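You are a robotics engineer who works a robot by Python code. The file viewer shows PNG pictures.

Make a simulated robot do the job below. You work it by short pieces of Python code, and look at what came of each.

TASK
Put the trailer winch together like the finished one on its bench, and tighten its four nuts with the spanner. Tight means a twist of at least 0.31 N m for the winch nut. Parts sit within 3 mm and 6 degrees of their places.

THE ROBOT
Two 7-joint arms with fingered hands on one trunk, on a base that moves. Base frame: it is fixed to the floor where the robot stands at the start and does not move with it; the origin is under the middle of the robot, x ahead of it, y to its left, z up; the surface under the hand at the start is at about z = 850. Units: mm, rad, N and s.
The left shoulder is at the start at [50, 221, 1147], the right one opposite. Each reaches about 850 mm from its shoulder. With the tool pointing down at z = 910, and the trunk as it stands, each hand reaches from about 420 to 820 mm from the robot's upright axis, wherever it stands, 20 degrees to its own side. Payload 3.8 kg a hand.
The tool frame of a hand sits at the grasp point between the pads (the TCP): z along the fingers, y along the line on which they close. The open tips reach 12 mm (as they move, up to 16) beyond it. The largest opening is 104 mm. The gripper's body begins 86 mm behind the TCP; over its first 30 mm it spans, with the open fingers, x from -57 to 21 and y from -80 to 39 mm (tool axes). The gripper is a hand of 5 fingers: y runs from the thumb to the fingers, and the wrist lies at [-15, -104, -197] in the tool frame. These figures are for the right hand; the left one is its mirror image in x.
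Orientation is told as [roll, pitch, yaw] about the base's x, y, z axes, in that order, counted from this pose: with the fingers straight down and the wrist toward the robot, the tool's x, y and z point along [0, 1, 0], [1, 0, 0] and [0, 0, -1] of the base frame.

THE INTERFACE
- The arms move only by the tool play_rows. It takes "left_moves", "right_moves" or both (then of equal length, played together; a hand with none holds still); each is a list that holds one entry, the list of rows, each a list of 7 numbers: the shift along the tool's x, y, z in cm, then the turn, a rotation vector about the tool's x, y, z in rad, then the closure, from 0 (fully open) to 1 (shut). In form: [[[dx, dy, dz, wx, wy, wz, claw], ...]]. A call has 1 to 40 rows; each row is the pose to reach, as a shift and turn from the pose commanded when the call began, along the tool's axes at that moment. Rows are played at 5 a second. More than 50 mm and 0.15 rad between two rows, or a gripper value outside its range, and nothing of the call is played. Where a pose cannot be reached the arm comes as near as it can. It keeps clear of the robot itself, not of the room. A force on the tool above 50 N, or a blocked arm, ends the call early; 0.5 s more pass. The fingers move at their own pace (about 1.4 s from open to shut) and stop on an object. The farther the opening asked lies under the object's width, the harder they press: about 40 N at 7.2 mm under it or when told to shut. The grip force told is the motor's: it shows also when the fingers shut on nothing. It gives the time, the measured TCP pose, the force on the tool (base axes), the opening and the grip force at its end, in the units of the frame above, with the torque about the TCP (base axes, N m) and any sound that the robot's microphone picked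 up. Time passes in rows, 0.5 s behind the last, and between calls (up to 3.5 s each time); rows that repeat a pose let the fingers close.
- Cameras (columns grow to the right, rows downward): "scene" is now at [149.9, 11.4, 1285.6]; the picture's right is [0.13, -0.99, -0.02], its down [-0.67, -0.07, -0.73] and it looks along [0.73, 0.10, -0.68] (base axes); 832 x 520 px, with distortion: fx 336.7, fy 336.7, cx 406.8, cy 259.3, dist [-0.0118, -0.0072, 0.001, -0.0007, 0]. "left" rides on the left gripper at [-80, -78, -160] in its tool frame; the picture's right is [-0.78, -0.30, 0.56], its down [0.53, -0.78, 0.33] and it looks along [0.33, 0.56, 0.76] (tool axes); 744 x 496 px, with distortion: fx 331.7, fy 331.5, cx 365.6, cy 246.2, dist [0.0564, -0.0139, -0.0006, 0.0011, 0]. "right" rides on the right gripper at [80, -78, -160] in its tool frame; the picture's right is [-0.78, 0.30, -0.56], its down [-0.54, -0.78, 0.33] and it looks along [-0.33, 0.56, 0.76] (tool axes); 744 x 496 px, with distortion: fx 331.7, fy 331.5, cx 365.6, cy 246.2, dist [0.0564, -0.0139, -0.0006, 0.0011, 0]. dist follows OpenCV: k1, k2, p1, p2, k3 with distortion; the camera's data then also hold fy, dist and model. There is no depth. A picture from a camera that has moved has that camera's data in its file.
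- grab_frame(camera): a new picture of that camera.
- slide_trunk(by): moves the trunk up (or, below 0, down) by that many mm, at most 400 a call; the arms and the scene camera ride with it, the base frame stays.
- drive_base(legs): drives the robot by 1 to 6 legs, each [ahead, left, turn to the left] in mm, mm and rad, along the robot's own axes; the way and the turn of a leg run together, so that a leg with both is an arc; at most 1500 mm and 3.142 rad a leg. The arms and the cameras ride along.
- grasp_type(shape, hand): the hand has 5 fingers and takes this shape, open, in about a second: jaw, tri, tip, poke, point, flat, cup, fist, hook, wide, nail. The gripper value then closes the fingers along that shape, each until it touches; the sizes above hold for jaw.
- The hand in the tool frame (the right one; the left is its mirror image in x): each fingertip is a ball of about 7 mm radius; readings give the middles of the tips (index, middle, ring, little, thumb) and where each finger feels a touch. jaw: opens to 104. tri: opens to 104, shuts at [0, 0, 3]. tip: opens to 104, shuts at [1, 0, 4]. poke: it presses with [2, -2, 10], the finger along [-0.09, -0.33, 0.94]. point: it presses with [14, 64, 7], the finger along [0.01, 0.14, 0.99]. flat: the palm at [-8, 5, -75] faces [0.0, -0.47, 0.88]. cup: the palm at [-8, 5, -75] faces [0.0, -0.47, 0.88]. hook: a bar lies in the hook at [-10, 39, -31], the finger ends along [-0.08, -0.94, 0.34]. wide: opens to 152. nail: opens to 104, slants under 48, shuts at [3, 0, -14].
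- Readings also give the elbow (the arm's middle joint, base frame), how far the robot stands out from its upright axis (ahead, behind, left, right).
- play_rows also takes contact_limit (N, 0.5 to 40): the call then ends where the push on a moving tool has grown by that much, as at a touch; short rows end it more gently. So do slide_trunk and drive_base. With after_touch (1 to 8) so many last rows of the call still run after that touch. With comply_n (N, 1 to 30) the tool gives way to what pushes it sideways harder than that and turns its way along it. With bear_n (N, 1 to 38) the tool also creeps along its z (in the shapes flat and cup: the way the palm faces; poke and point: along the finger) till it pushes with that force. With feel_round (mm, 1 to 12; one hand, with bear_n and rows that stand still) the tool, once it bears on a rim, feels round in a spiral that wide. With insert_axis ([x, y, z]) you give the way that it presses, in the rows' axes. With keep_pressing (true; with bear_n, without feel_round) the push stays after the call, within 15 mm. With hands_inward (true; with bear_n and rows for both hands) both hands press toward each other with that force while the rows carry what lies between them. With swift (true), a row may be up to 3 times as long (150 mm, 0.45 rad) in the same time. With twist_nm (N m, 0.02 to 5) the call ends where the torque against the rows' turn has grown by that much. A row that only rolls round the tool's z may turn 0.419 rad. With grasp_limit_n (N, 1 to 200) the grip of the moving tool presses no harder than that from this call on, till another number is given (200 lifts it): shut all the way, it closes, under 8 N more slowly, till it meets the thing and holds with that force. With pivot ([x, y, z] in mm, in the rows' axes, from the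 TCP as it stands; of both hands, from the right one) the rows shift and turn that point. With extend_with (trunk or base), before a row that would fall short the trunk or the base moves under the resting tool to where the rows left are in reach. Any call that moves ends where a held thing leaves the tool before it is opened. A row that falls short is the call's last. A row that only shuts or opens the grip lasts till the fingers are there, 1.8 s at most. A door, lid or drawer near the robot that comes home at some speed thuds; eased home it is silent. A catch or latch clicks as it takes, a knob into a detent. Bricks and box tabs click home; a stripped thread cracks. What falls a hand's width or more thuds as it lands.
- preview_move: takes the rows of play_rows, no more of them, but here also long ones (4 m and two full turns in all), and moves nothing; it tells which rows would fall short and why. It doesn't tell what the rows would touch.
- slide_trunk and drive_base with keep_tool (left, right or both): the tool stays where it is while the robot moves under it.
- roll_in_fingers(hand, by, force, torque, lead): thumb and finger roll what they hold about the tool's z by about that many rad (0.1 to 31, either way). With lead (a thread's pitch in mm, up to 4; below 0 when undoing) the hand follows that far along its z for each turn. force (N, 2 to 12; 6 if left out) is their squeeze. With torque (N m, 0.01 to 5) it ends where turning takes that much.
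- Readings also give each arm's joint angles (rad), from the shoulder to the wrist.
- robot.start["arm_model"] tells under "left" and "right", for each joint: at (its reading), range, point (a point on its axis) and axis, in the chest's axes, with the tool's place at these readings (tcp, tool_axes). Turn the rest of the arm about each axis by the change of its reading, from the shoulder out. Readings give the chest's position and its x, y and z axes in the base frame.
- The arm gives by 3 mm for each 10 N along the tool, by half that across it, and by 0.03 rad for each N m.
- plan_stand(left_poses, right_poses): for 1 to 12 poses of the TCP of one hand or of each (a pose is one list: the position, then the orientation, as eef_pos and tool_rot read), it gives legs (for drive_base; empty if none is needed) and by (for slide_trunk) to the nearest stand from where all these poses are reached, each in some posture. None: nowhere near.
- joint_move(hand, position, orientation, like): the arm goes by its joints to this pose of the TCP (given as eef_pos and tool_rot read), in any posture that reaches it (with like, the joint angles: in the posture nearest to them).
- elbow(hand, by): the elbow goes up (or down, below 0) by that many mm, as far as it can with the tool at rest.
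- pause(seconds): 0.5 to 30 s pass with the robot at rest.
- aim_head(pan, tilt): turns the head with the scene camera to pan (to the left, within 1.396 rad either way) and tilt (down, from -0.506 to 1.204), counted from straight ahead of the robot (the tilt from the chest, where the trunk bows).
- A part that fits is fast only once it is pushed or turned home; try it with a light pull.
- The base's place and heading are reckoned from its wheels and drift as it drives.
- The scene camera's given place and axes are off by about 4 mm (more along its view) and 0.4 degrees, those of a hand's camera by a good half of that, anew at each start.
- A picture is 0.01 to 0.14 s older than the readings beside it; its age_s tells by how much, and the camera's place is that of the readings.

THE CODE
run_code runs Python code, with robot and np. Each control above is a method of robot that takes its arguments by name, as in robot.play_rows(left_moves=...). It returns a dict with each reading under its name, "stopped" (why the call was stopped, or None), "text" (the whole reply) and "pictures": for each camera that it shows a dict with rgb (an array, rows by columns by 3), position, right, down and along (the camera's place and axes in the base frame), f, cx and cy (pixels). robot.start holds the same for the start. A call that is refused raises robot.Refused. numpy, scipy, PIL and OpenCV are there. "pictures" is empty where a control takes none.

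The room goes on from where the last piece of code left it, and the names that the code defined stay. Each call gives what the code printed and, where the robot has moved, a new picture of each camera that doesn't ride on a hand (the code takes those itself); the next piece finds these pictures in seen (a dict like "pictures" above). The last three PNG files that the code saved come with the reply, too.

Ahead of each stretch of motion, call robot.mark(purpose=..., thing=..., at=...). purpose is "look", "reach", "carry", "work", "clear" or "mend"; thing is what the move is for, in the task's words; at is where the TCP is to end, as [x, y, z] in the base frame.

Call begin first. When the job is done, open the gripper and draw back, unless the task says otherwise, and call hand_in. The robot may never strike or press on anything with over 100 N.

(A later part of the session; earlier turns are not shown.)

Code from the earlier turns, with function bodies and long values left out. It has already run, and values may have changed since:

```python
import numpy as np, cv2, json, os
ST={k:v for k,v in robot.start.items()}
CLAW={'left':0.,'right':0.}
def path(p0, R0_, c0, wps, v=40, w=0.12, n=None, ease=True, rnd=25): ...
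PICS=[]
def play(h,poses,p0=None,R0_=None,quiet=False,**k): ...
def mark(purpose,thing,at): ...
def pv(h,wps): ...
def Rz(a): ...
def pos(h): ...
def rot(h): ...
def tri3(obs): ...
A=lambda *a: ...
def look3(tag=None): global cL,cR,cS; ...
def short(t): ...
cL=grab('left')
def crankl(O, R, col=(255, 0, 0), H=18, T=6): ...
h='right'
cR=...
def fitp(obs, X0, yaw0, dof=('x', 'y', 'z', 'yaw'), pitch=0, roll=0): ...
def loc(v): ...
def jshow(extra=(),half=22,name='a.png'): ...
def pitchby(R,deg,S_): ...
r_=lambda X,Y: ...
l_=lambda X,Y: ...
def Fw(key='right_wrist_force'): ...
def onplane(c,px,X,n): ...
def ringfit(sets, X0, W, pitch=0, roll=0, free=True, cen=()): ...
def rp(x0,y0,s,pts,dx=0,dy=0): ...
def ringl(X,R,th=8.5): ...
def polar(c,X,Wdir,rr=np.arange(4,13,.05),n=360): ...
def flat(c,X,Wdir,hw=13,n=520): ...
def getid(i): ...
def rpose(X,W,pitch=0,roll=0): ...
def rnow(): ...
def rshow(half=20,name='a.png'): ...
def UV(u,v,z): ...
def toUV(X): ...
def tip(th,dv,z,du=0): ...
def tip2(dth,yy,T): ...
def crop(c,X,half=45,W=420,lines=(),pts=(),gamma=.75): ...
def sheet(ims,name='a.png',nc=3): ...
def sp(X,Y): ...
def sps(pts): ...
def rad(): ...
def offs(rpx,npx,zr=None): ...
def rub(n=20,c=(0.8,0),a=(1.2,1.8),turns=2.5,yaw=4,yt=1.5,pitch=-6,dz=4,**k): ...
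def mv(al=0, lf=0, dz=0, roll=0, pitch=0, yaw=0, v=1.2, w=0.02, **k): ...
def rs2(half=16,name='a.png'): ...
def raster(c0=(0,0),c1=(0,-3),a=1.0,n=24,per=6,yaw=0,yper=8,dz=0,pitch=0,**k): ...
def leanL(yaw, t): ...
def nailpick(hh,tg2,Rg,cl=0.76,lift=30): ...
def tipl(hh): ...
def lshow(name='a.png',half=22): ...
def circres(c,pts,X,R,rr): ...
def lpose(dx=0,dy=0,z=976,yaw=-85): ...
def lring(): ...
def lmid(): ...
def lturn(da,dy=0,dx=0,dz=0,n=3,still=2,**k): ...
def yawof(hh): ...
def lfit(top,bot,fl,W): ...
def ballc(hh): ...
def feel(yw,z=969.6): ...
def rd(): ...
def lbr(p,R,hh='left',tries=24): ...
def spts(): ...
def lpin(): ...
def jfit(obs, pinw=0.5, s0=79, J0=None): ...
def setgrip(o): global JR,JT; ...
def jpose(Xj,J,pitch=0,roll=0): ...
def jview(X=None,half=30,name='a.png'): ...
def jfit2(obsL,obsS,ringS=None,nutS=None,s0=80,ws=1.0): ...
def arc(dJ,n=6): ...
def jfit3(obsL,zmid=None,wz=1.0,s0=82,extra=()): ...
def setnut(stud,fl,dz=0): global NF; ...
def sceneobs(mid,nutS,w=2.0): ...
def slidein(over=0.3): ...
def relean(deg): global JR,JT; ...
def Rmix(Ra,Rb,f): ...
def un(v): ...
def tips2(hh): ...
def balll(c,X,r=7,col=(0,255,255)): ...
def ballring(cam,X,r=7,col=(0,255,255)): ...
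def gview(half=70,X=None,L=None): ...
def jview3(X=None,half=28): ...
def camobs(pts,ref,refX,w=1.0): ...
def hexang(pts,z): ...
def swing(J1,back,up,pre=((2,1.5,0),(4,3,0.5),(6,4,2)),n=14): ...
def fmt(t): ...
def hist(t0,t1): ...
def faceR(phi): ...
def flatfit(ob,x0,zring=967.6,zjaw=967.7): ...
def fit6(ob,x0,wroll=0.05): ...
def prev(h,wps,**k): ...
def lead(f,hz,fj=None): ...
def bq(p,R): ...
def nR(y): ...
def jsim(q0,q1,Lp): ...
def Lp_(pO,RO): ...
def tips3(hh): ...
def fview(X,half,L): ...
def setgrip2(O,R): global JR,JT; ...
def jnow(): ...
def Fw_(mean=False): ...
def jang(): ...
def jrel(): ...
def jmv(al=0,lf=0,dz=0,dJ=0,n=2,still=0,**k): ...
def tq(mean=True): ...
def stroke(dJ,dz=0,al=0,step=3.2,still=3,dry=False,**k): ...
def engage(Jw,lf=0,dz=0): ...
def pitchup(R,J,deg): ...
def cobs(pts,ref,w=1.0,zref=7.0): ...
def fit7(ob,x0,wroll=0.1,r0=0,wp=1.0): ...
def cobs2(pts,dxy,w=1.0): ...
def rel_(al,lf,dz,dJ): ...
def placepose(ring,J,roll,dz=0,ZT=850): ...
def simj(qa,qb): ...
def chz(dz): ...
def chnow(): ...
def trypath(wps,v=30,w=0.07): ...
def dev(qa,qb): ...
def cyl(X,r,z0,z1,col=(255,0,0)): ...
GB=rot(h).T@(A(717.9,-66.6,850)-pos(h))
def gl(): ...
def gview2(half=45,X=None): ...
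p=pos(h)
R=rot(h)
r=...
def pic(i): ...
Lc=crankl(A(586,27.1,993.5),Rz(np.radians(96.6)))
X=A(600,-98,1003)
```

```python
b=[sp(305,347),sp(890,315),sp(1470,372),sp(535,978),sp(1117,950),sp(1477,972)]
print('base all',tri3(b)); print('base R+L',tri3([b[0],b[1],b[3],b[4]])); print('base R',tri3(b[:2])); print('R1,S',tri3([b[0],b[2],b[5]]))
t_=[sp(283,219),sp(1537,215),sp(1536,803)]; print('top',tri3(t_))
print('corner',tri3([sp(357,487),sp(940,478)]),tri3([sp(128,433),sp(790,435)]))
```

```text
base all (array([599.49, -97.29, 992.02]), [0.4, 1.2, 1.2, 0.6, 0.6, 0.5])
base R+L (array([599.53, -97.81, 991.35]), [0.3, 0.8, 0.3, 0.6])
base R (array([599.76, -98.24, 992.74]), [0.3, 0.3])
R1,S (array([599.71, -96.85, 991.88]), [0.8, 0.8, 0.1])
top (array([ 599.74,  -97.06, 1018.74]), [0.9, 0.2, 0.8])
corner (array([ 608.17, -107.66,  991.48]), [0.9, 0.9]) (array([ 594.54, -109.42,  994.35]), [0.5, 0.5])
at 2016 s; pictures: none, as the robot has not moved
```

```python
p=pos(h); R=rot(h)
r=play(h,[(p+A(0,-0.2,-k),R,1) for k in (0.8,1.6,2.4,3.2,4.0,4.8)],contact_limit=7)
print((pos(h)+rot(h)@GB).round(1), [l for l in r['text'].split('\n') if 'heard' in l], ST['right_fingertips'])
look3()
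X=A(595,-45,1000); Lc=crankl(A(586,27.1,993.5),Rz(np.radians(97.2)))+gl()[:2]
sheet([crop(cS,X,85,900,Lc),crop(cR,X,80,900,Lc),crop(cL,A(592,-20,995),65,900,Lc),crop(pic(1335),A(592,-20,995),65,900,Lc)],'a.png',2)
```

```text
right t 2017.6 pos [618.1, -86.6, 1040.1] rot [ 0.   0.1 83.5] F [0.7, -3.2, 6.8] T [0.01, -0.01, 0.03] w 20.0 g 13.8 stopped None
   | right_touch: [[6.8, 10.7, 3.8], [-7.1, 11.0, 2.7], -, -, [0.7, -15.2, 2.8]]
   | right joints allow a turn about the tool's z of: [0.175, -5.76]
   | heard: snap
[599.8 -98.3 987.3] ['heard: snap'] [[8.8, 14.8, 2.8], [-9.1, 16.5, 2.6], [-25.1, -3.7, -65.9], [-37.5, -5.3, -70.7], [0.1, -20.3, 2.3]]
at 2018 s; pictures: scene, a.png
```

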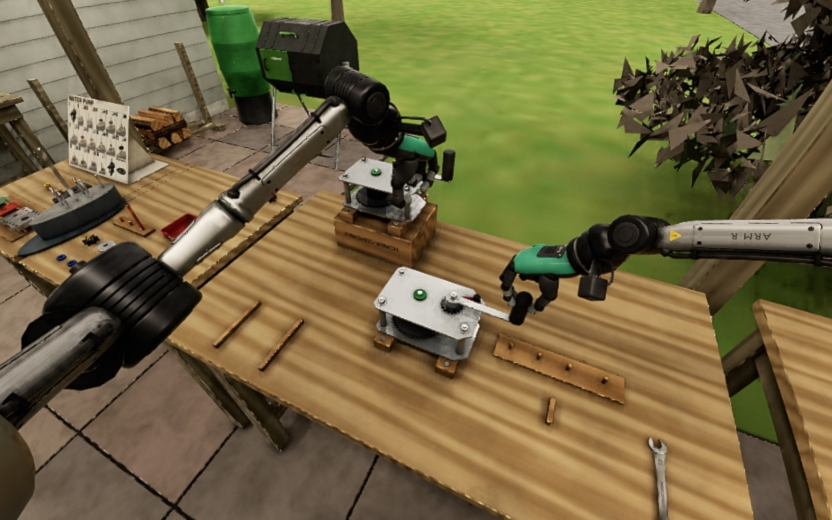

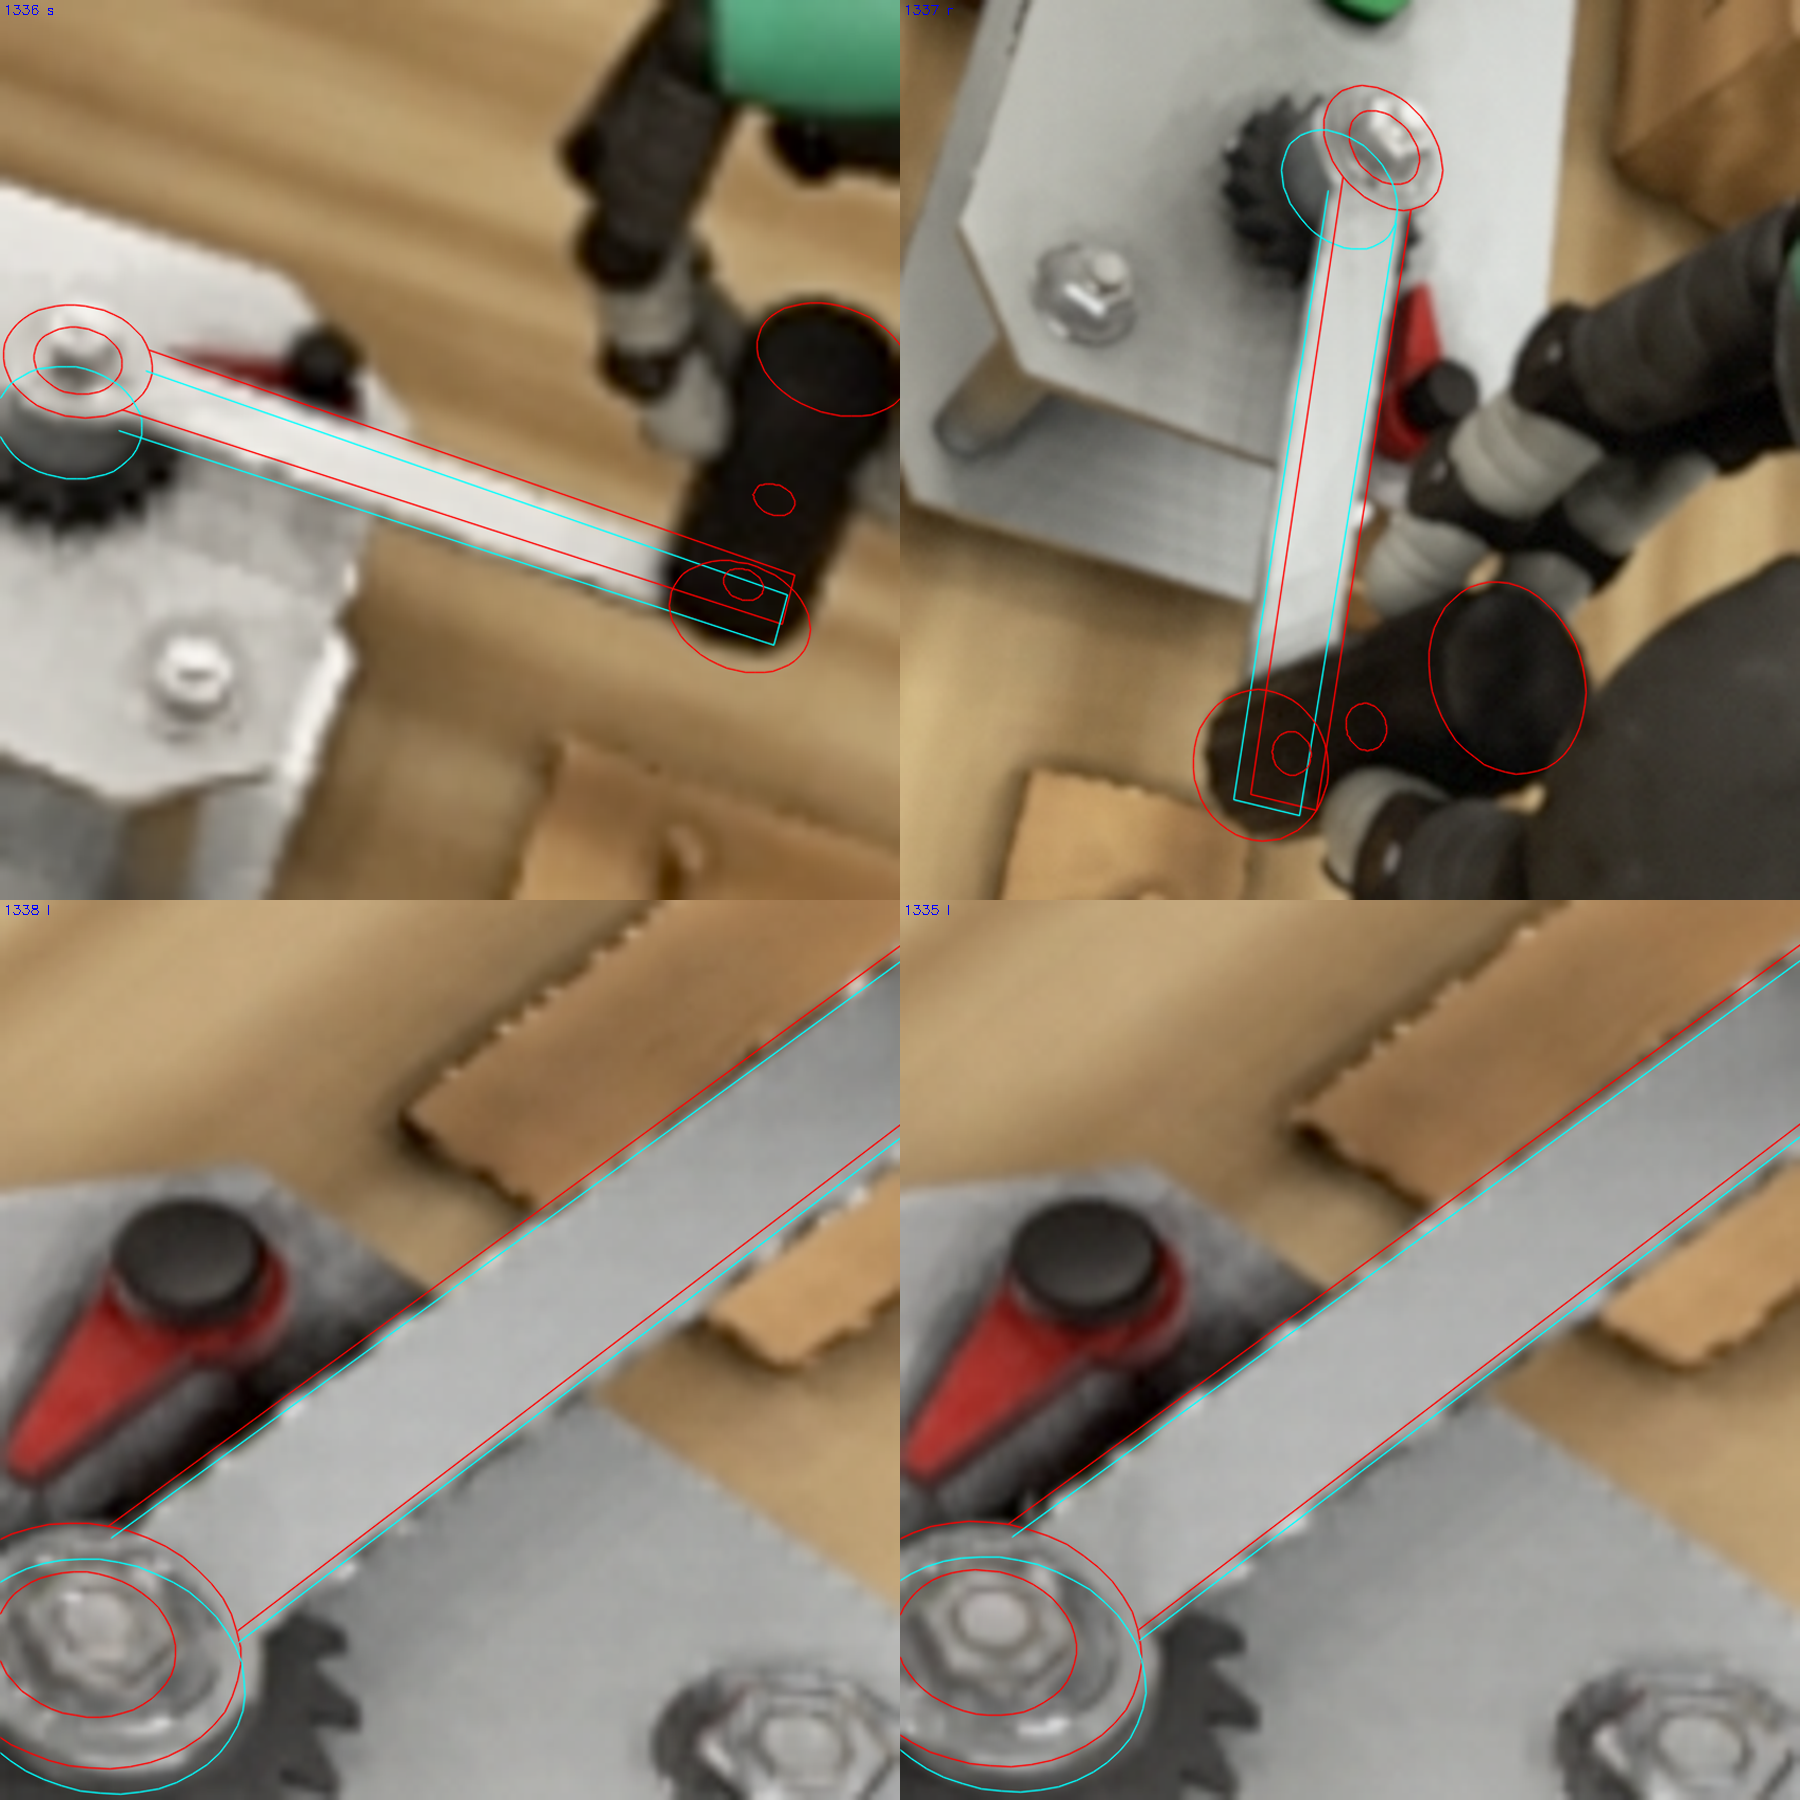

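```python
p=pos(h); R=rot(h)
r=play(h,[(p+A(0.8*min(1,k/3),0.6*min(1,k/3),k),R,1) for k in (1.2,2.4,3.3,4.0,4.6)]+[(p+A(0.8,0.6,4.6),R,1)]*2,contact_limit=12)
print((pos(h)+rot(h)@GB).round(1), [l for l in r['text'].split('\n') if 'heard' in l], ST['right_fingertips'])
look3()
Lc=crankl(A(586,27.1,993.5),Rz(np.radians(97.2)))+gl()[:2]
sheet([crop(cS,X,85,600,Lc),crop(cR,X,80,600,Lc),crop(cL,A(592,-20,995),65,600,Lc)],'a.png',3)
```

```text
right t 2019.1 pos [618.4, -86.3, 1040.8] rot [ 0.1  0.2 83.8] F [0.3, -2.6, 2.8] T [-0.03, 0.01, 0.01] w 19.7 g 14.0 stopped None
   | left_mean force: [0.18, -0.25, -0.06]
   | right_mean force: [-0.22, -1.9, 2.22]
   | right_touch: [[7.6, 10.7, 4.1], [-7.3, 11.4, 3.3], -, -, [-0.4, -14.6, 3.5]]
   | right joints allow a turn about the tool's z of: [0.175, -5.76]
[600.  -98.1 988. ] [] [[8.8, 14.8, 2.8], [-9.1, 16.5, 2.6], [-25.1, -3.7, -65.9], [-37.5, -5.3, -70.7], [0.1, -20.3, 2.3]]
at 2019 s; pictures: scene, a.png
```

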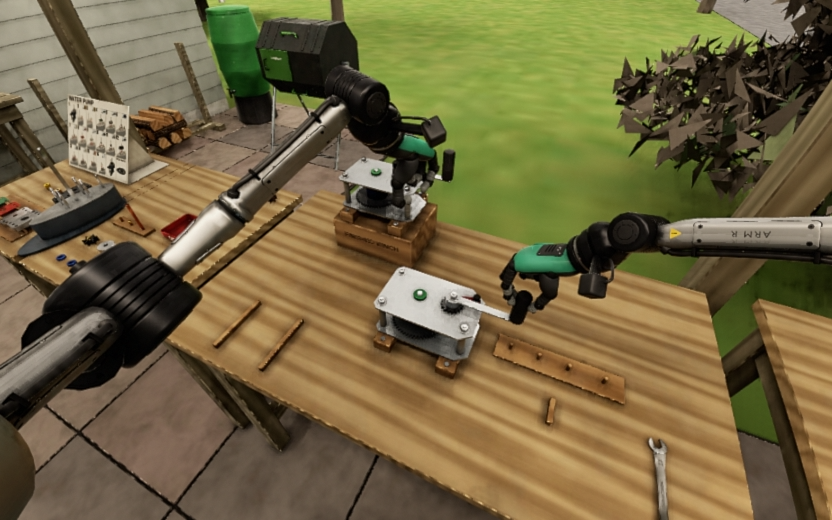

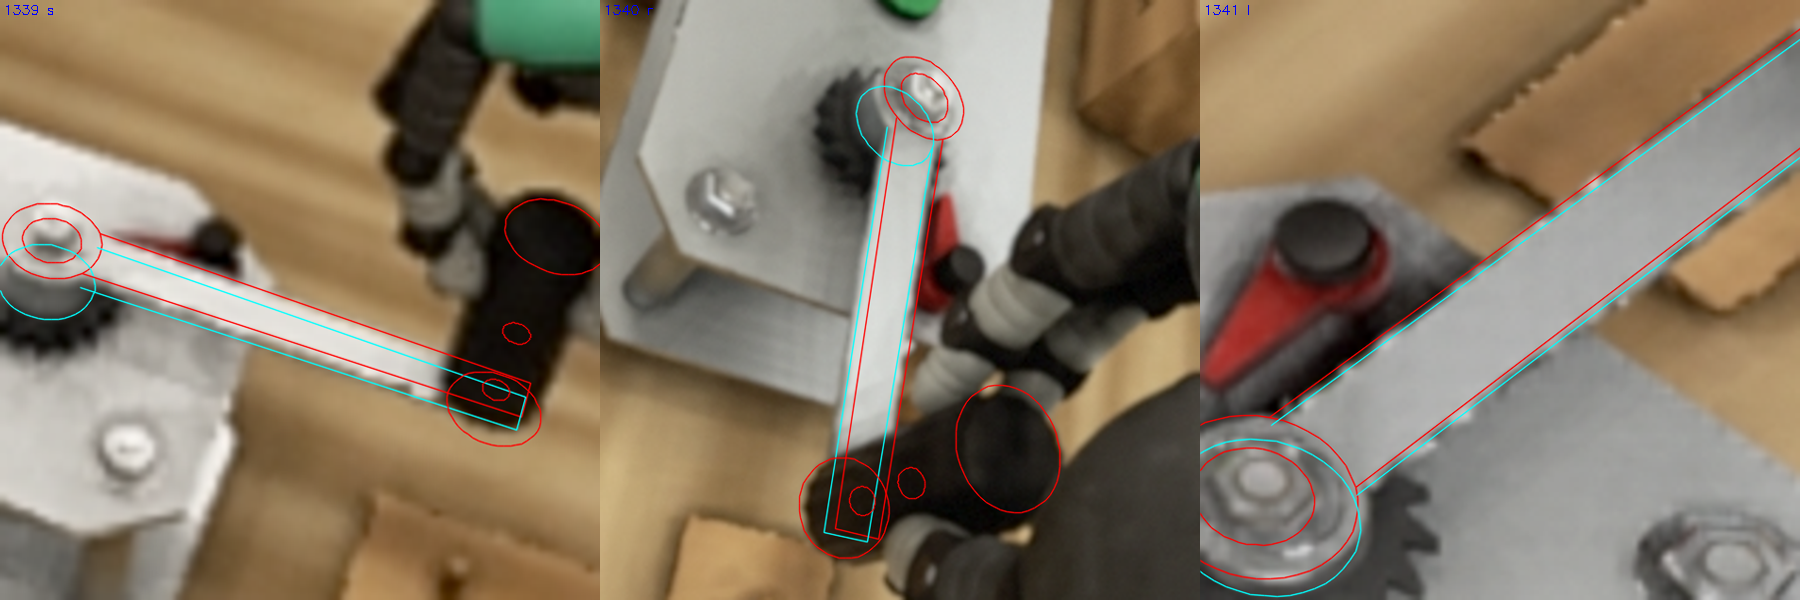

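```python
p=pos(h); R=rot(h)
r=play(h,[(p+A(0,-0.8*min(1,k/2),k),R,1) for k in (1.0,2.0,3.0,3.6)]+[(p+A(0,-0.8,3.6),R,1)]*2,contact_limit=8)
print((pos(h)+rot(h)@GB).round(1), [l for l in r['text'].split('\n') if 'heard' in l], ST['right_fingertips'])
```

```text
right t 2020.7 pos [620.1, -85.2, 1043.1] rot [ 0.1  0.2 83.8] F [0.9, -0.3, -0.7] T [0.01, -0.06, 0.0] w 19.5 g 14.2 stopped None
   | left_mean force: [0.09, 0.31, 0.12]
   | right_mean force: [0.02, 0.32, -0.29]
   | right_touch: [[7.2, 10.5, 4.0], [-7.1, 11.6, 4.0], -, -, [-0.4, -13.6, 3.3]]
   | right joints allow a turn about the tool's z of: [0.175, -5.76]
[601.7 -97.  990.3] [] [[8.7, 15.0, 4.1], [-8.9, 15.7, 3.9], [-25.1, -3.7, -65.9], [-37.5, -5.3, -70.7], [-0.6, -18.6, 3.1]]
at 2021 s; pictures: scene
```

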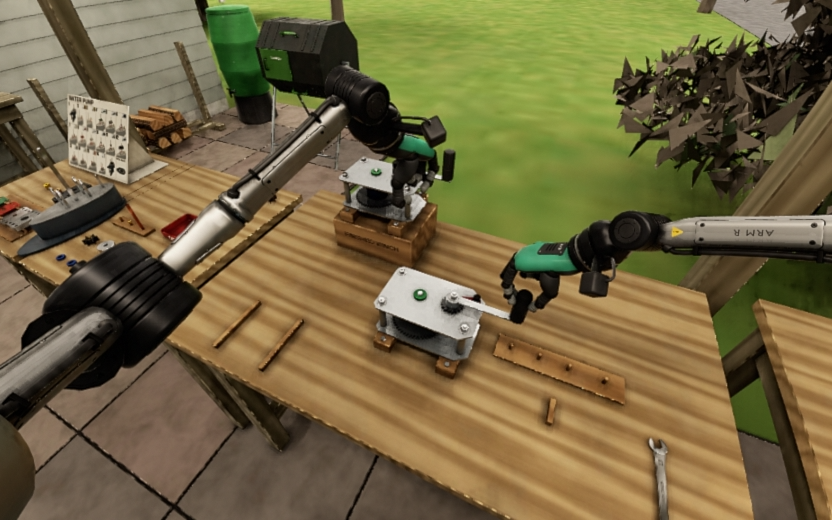

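```python
p=pos(h); R=rot(h)
r=play(h,[(p+A(0,0,k),R,1) for k in (1.2,2.4,3.6,4.6)]+[(p+A(0,0,4.6),R,1)]*2,contact_limit=3.5)
print((pos(h)+rot(h)@GB).round(1), [l for l in r['text'].split('\n') if 'heard' in l], ST['right_fingertips'])
look3()
Lc=crankl(A(586,27.1,993.5),Rz(np.radians(97.2)))+gl()[:2]
sheet([crop(cS,X,85,600,Lc),crop(cR,X,80,600,Lc),crop(cL,A(592,-20,995),65,600,Lc)],'a.png',3)
```

```text
right t 2022.1 pos [619.3, -84.9, 1046.9] rot [ 0.2  0.2 83.8] F [-1.2, 1.2, -2.2] T [0.0, -0.04, 0.03] w 18.8 g 13.9 stopped None
   | left_mean force: [0.01, 0.27, -0.17]
   | right_mean force: [-0.39, 0.97, -2.24]
   | right_touch: [[6.5, 12.1, 4.2], [-7.1, 12.3, 3.6], -, -, [1.0, -14.1, 2.9]]
   | right joints allow a turn about the tool's z of: [0.175, -5.76]
[600.8 -96.7 994.1] [] [[9.1, 16.4, 4.2], [-8.6, 17.0, 4.1], [-25.1, -3.7, -65.9], [-37.5, -5.3, -70.7], [-0.6, -18.6, 3.1]]
at 2022 s; pictures: scene, a.png
```

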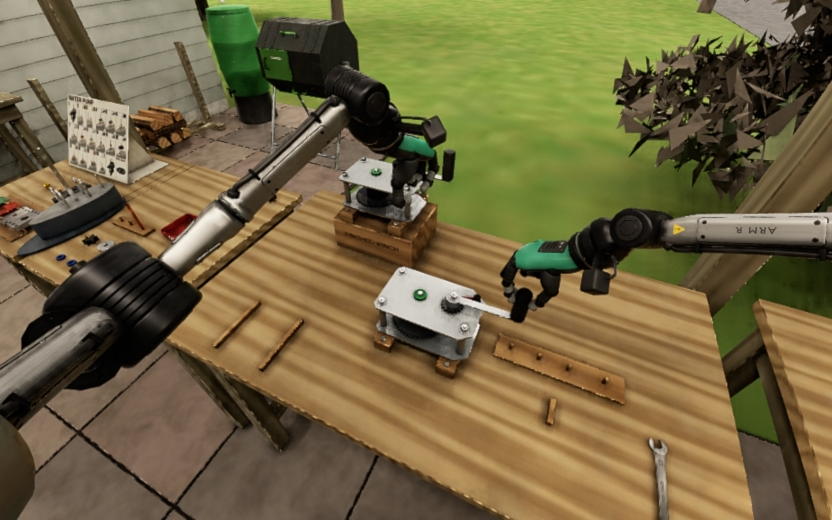

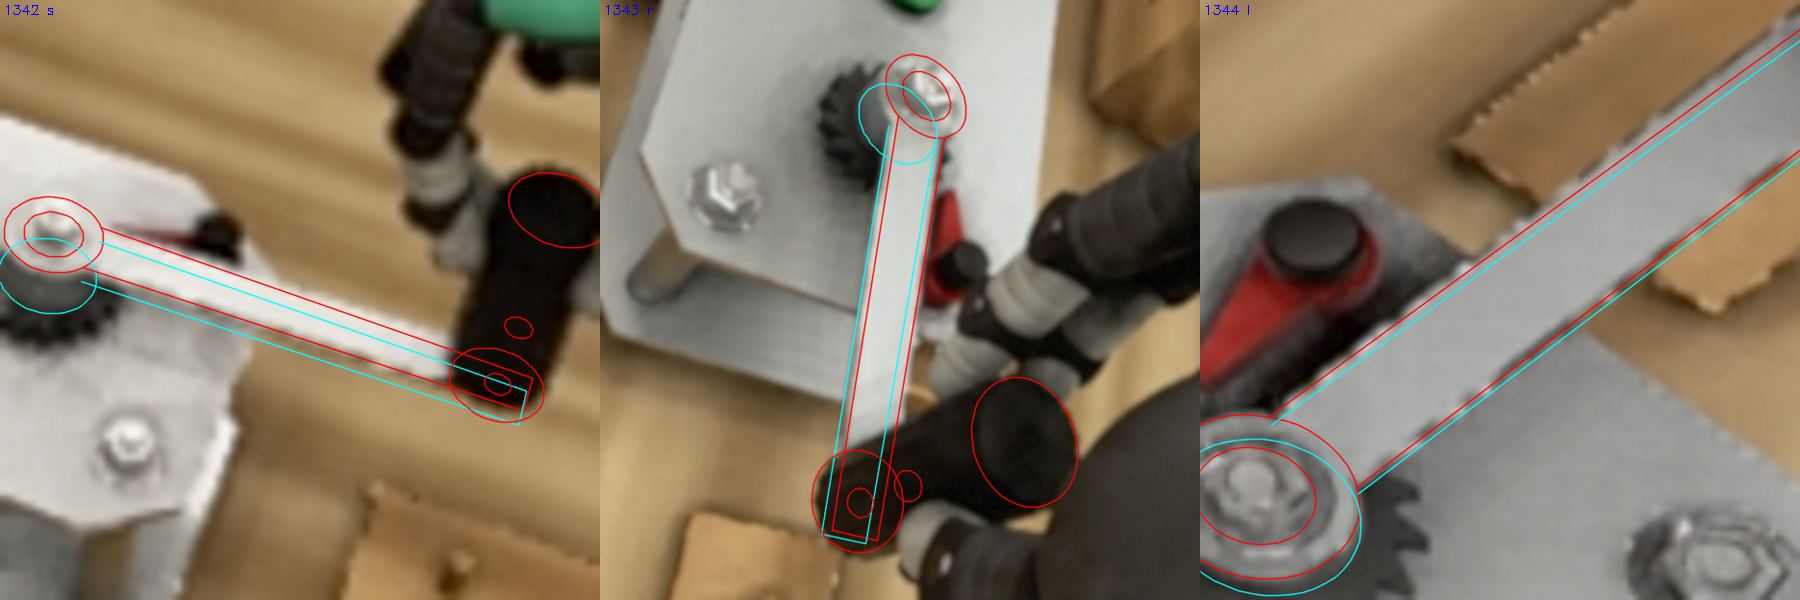

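```python
p=pos(h); R=rot(h)
r=play(h,[(p+A(-0.4*k/5,0,-k),R,1) for k in (1.6,3.4,4.6,5.0)],quiet=True); print((pos(h)+rot(h)@GB).round(1),ST['right_wrist_force'])
look3()
Lc=crankl(A(586,27.1,993.5),Rz(np.radians(97.2)))+gl()[:2]
sheet([crop(cS,X,85,900,Lc),crop(cR,X,80,900,Lc),crop(cL,A(592,-20,995),65,900,Lc)],'a.png',2)
```

```text
[600.9 -97.9 991.6] [0.0, -1.5, 0.2]
at 2023 s; pictures: scene, a.png
```

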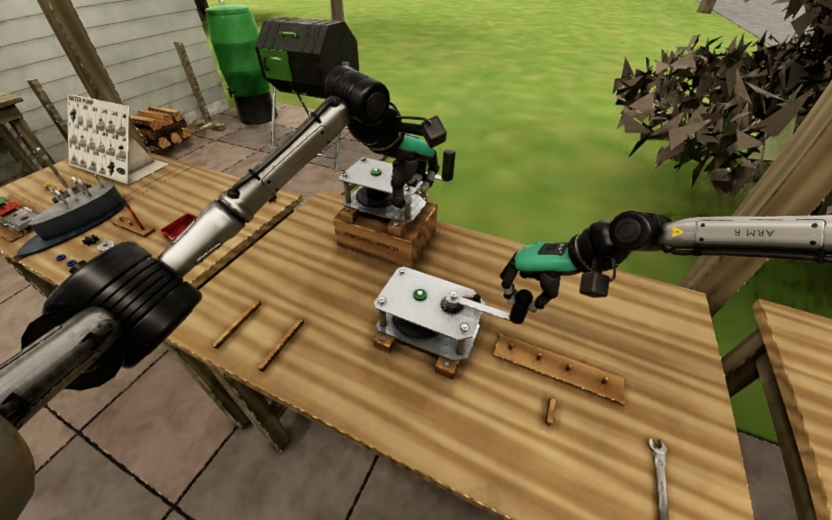

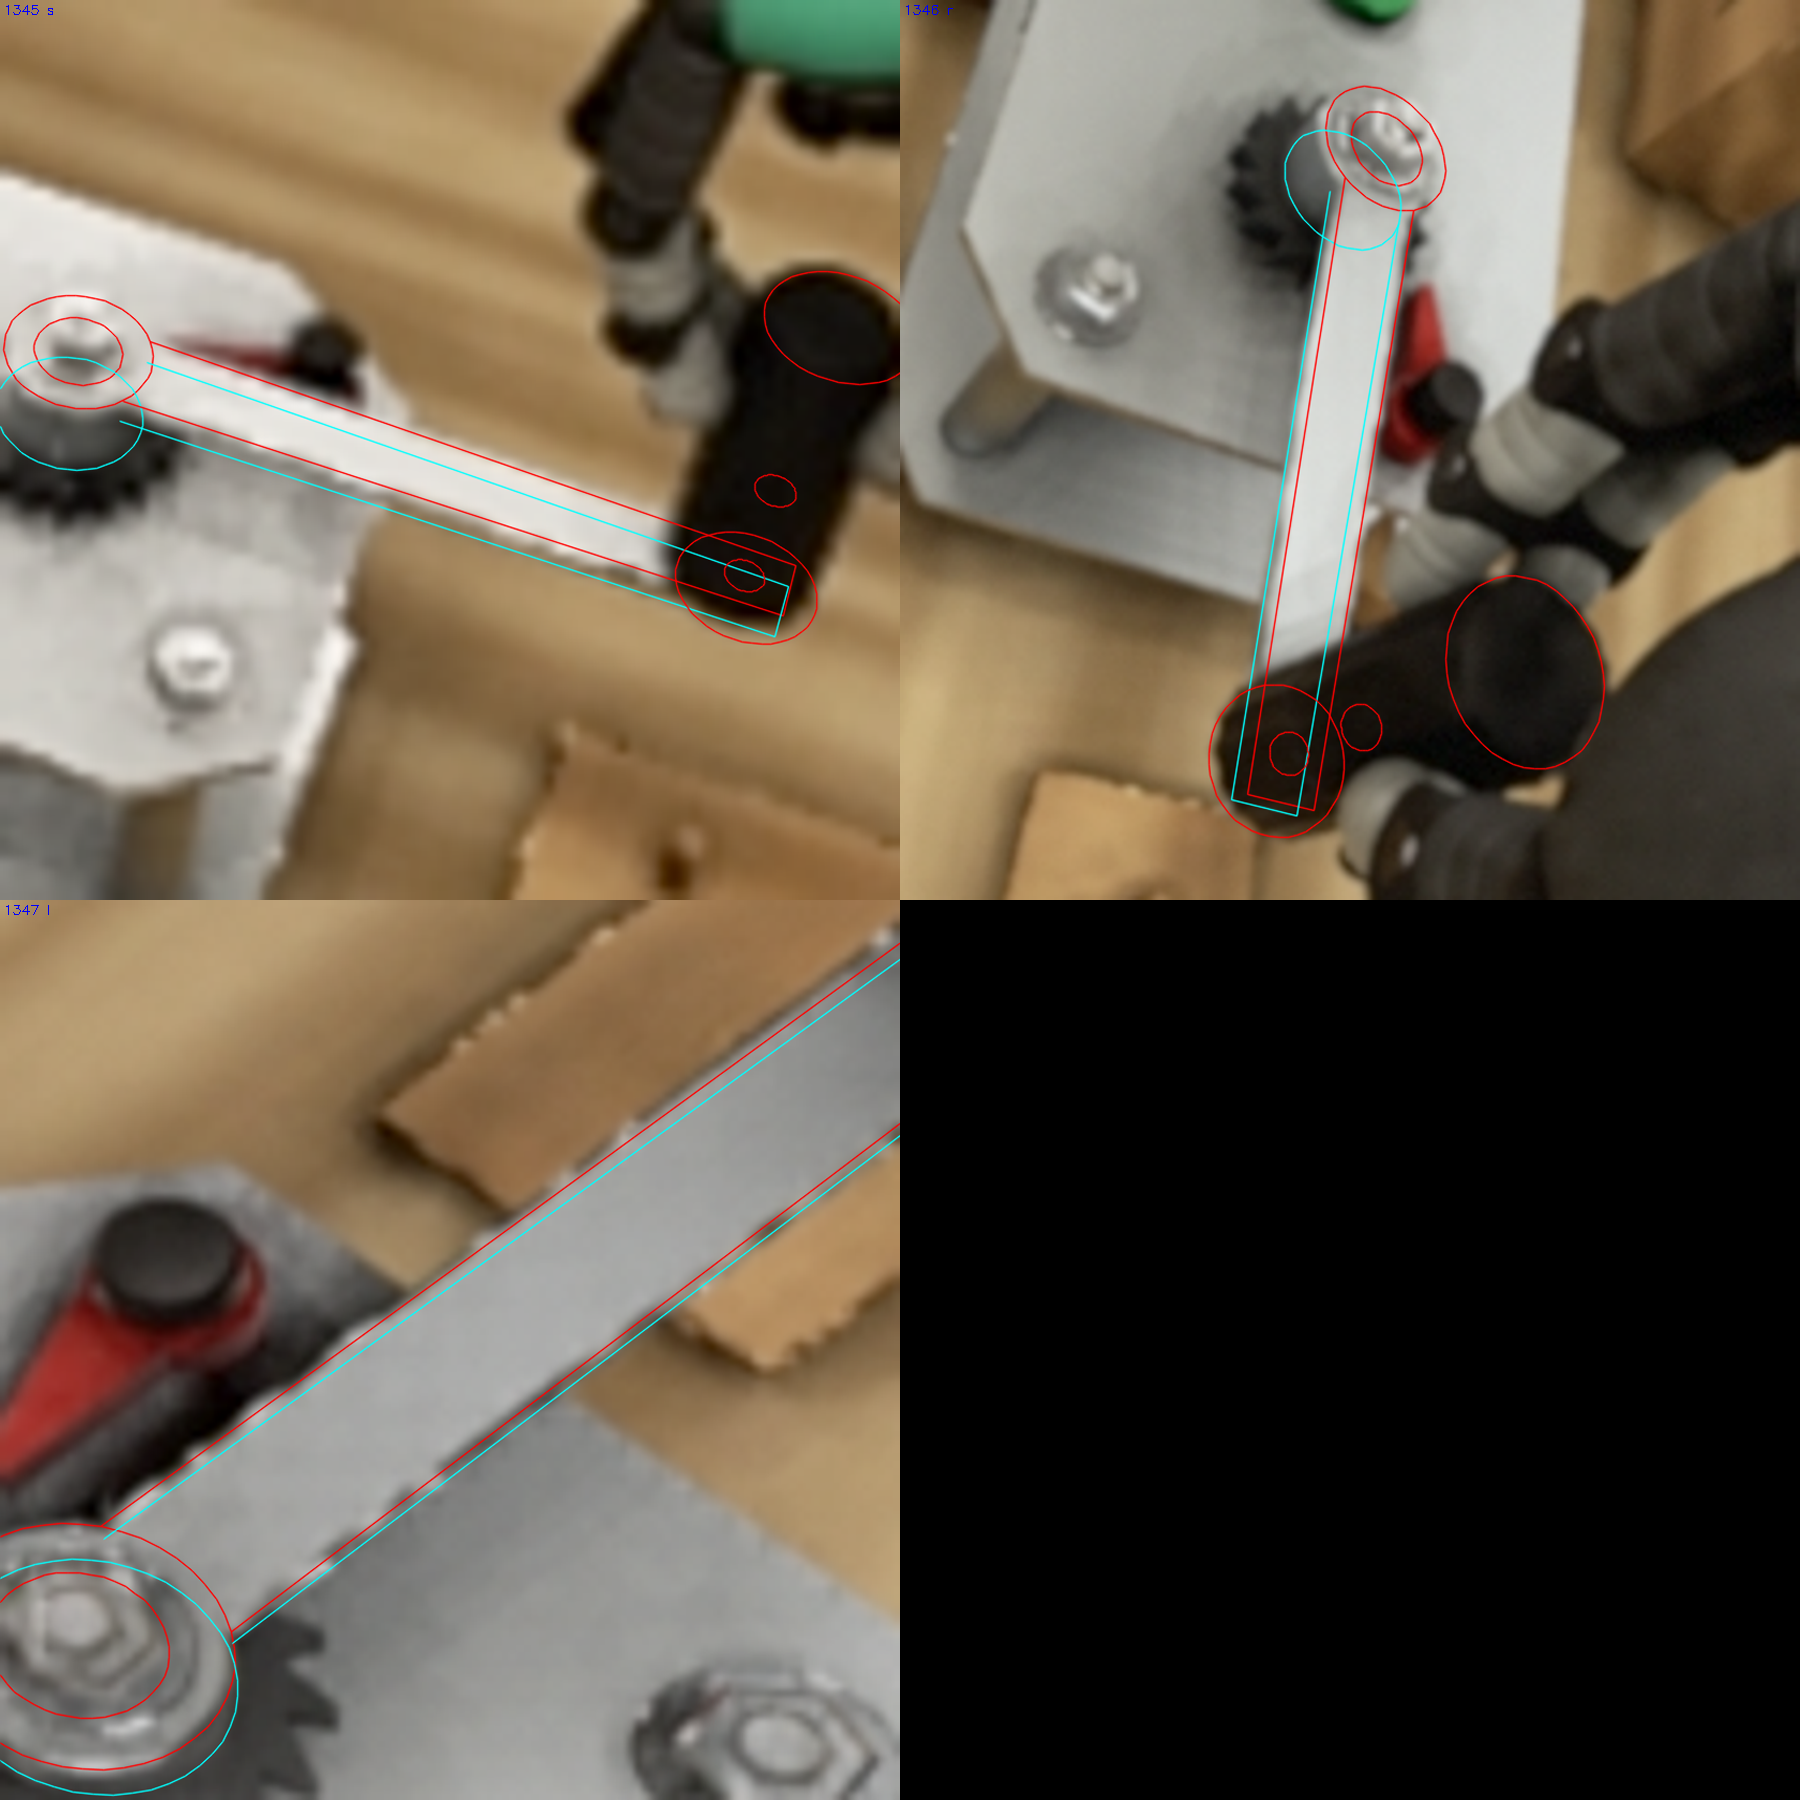

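```python
p=pos(h); R=rot(h)
end=A(540,-270,1130)
mark('clear','black grip',end)
rows=[(p,R,0.78),(p,R,0.68),(p,R,0.58),(p+A(0,0,3),R,0.5)]+path(p+A(0,0,3),R,0.5,[(p+A(0,0,50),R,0.35),(p+A(-15,-50,78),nR(84),0.1),(end,nR(80),0)],24,0.1)
t=short(pv(h,[(a,b) for a,b,c in rows])); print(len(rows),t)
if t.startswith('every'):
    r=play(h,rows,grasp_limit_n=14)
    look3()
    Lc=crankl(A(586,27.1,993.5),Rz(np.radians(97.2)))+cyl(A(601.7,-96.9,0),12.3,993.5,1063.5,(0,255,0))
    sheet([crop(cS,X,100,900,Lc),crop(cR,X,100,900,Lc),crop(cL,A(592,-20,995),95,900,Lc)],'a.png',2)
```

```text
16 every row is in reach
right t 2027.7 pos [559.1, -258.2, 1129.4] rot [ 0.1 -0.2 80.6] F [-0.4, 0.8, 0.5] T [-0.01, -0.04, 0.01] w 99.5 g 0.1 stopped None
   | right joints allow a turn about the tool's z of: [0.175, -5.76]
at 2028 s; pictures: scene, a.png
```

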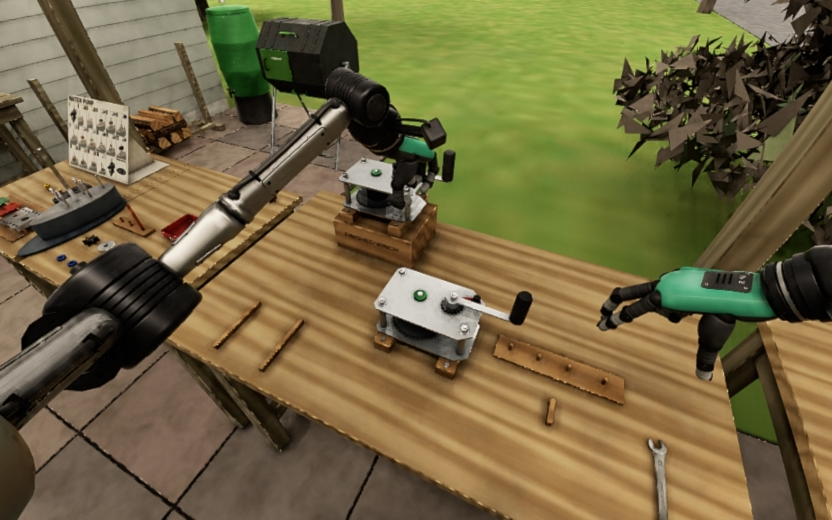

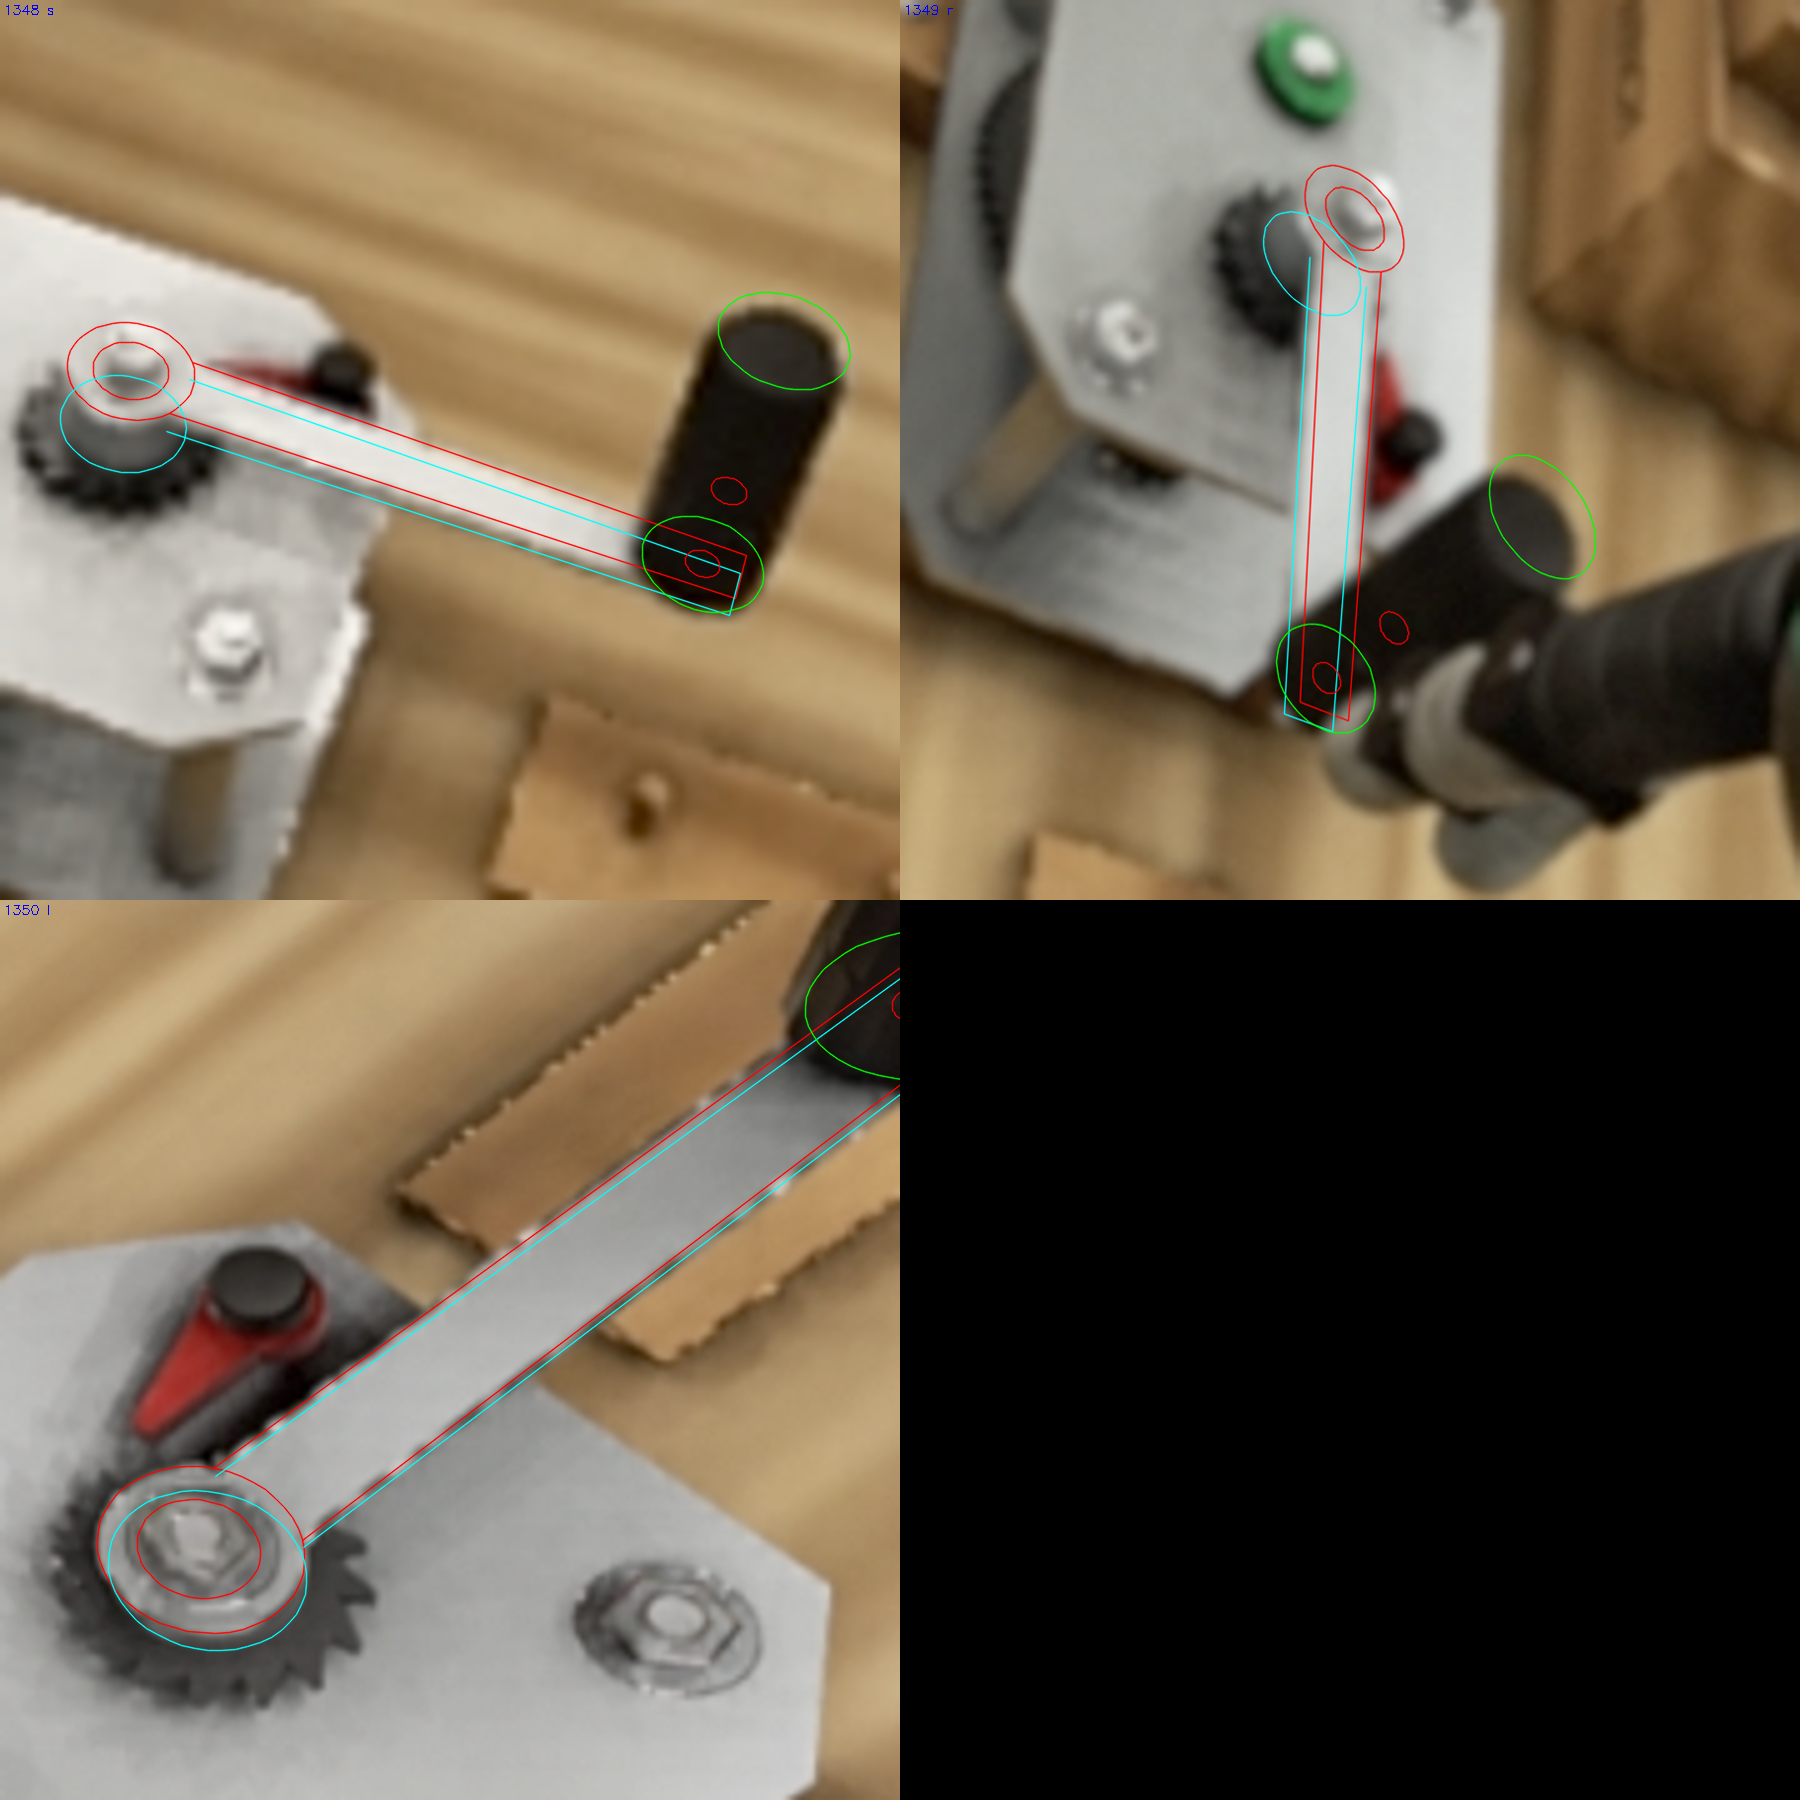

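```python
print('grip top',tri3([sp(778,350),sp(1528,524)]),'post',tri3([sp(135,338),sp(1380,192),sp(197,1532)]))
hl='left'; pl=pos(hl); Rl=rot(hl)
endl=A(430,250,1160)
rows=path(pl,Rl,CLAW[hl],[(endl,nR(0),0)],30,0.1)
t=short(pv(hl,[(a,b) for a,b,c in rows])); print(len(rows),t)
if t.startswith('every'):
    mark('clear','trailer winch',endl)
    r=play(hl,rows)
    look3()
    M=A(815,290,1075); W_=A(590,20,975)
    sheet([crop(cS,M,150,900),crop(cS,W_,150,900),crop(cL,M,160,900),crop(cL,W_,160,900)],'a.png',2)
```

```text
grip top (array([ 601.49,  -96.67, 1060.11]), [0.4, 0.4]) post (array([ 585.92,   26.68, 1004.19]), [0.4, 0.2, 0.3])
10 every row is in reach
left t 2030.7 pos [440.7, 258.5, 1160.6] rot [-0.2 -0.2  0.7] F [-1.0, -0.6, 0.2] T [0.04, 0.01, 0.0] w 91.8 g 0.1 stopped None
   | left joints allow a turn about the tool's z of: [2.967, -2.793]
at 2031 s; pictures: scene, a.png
```

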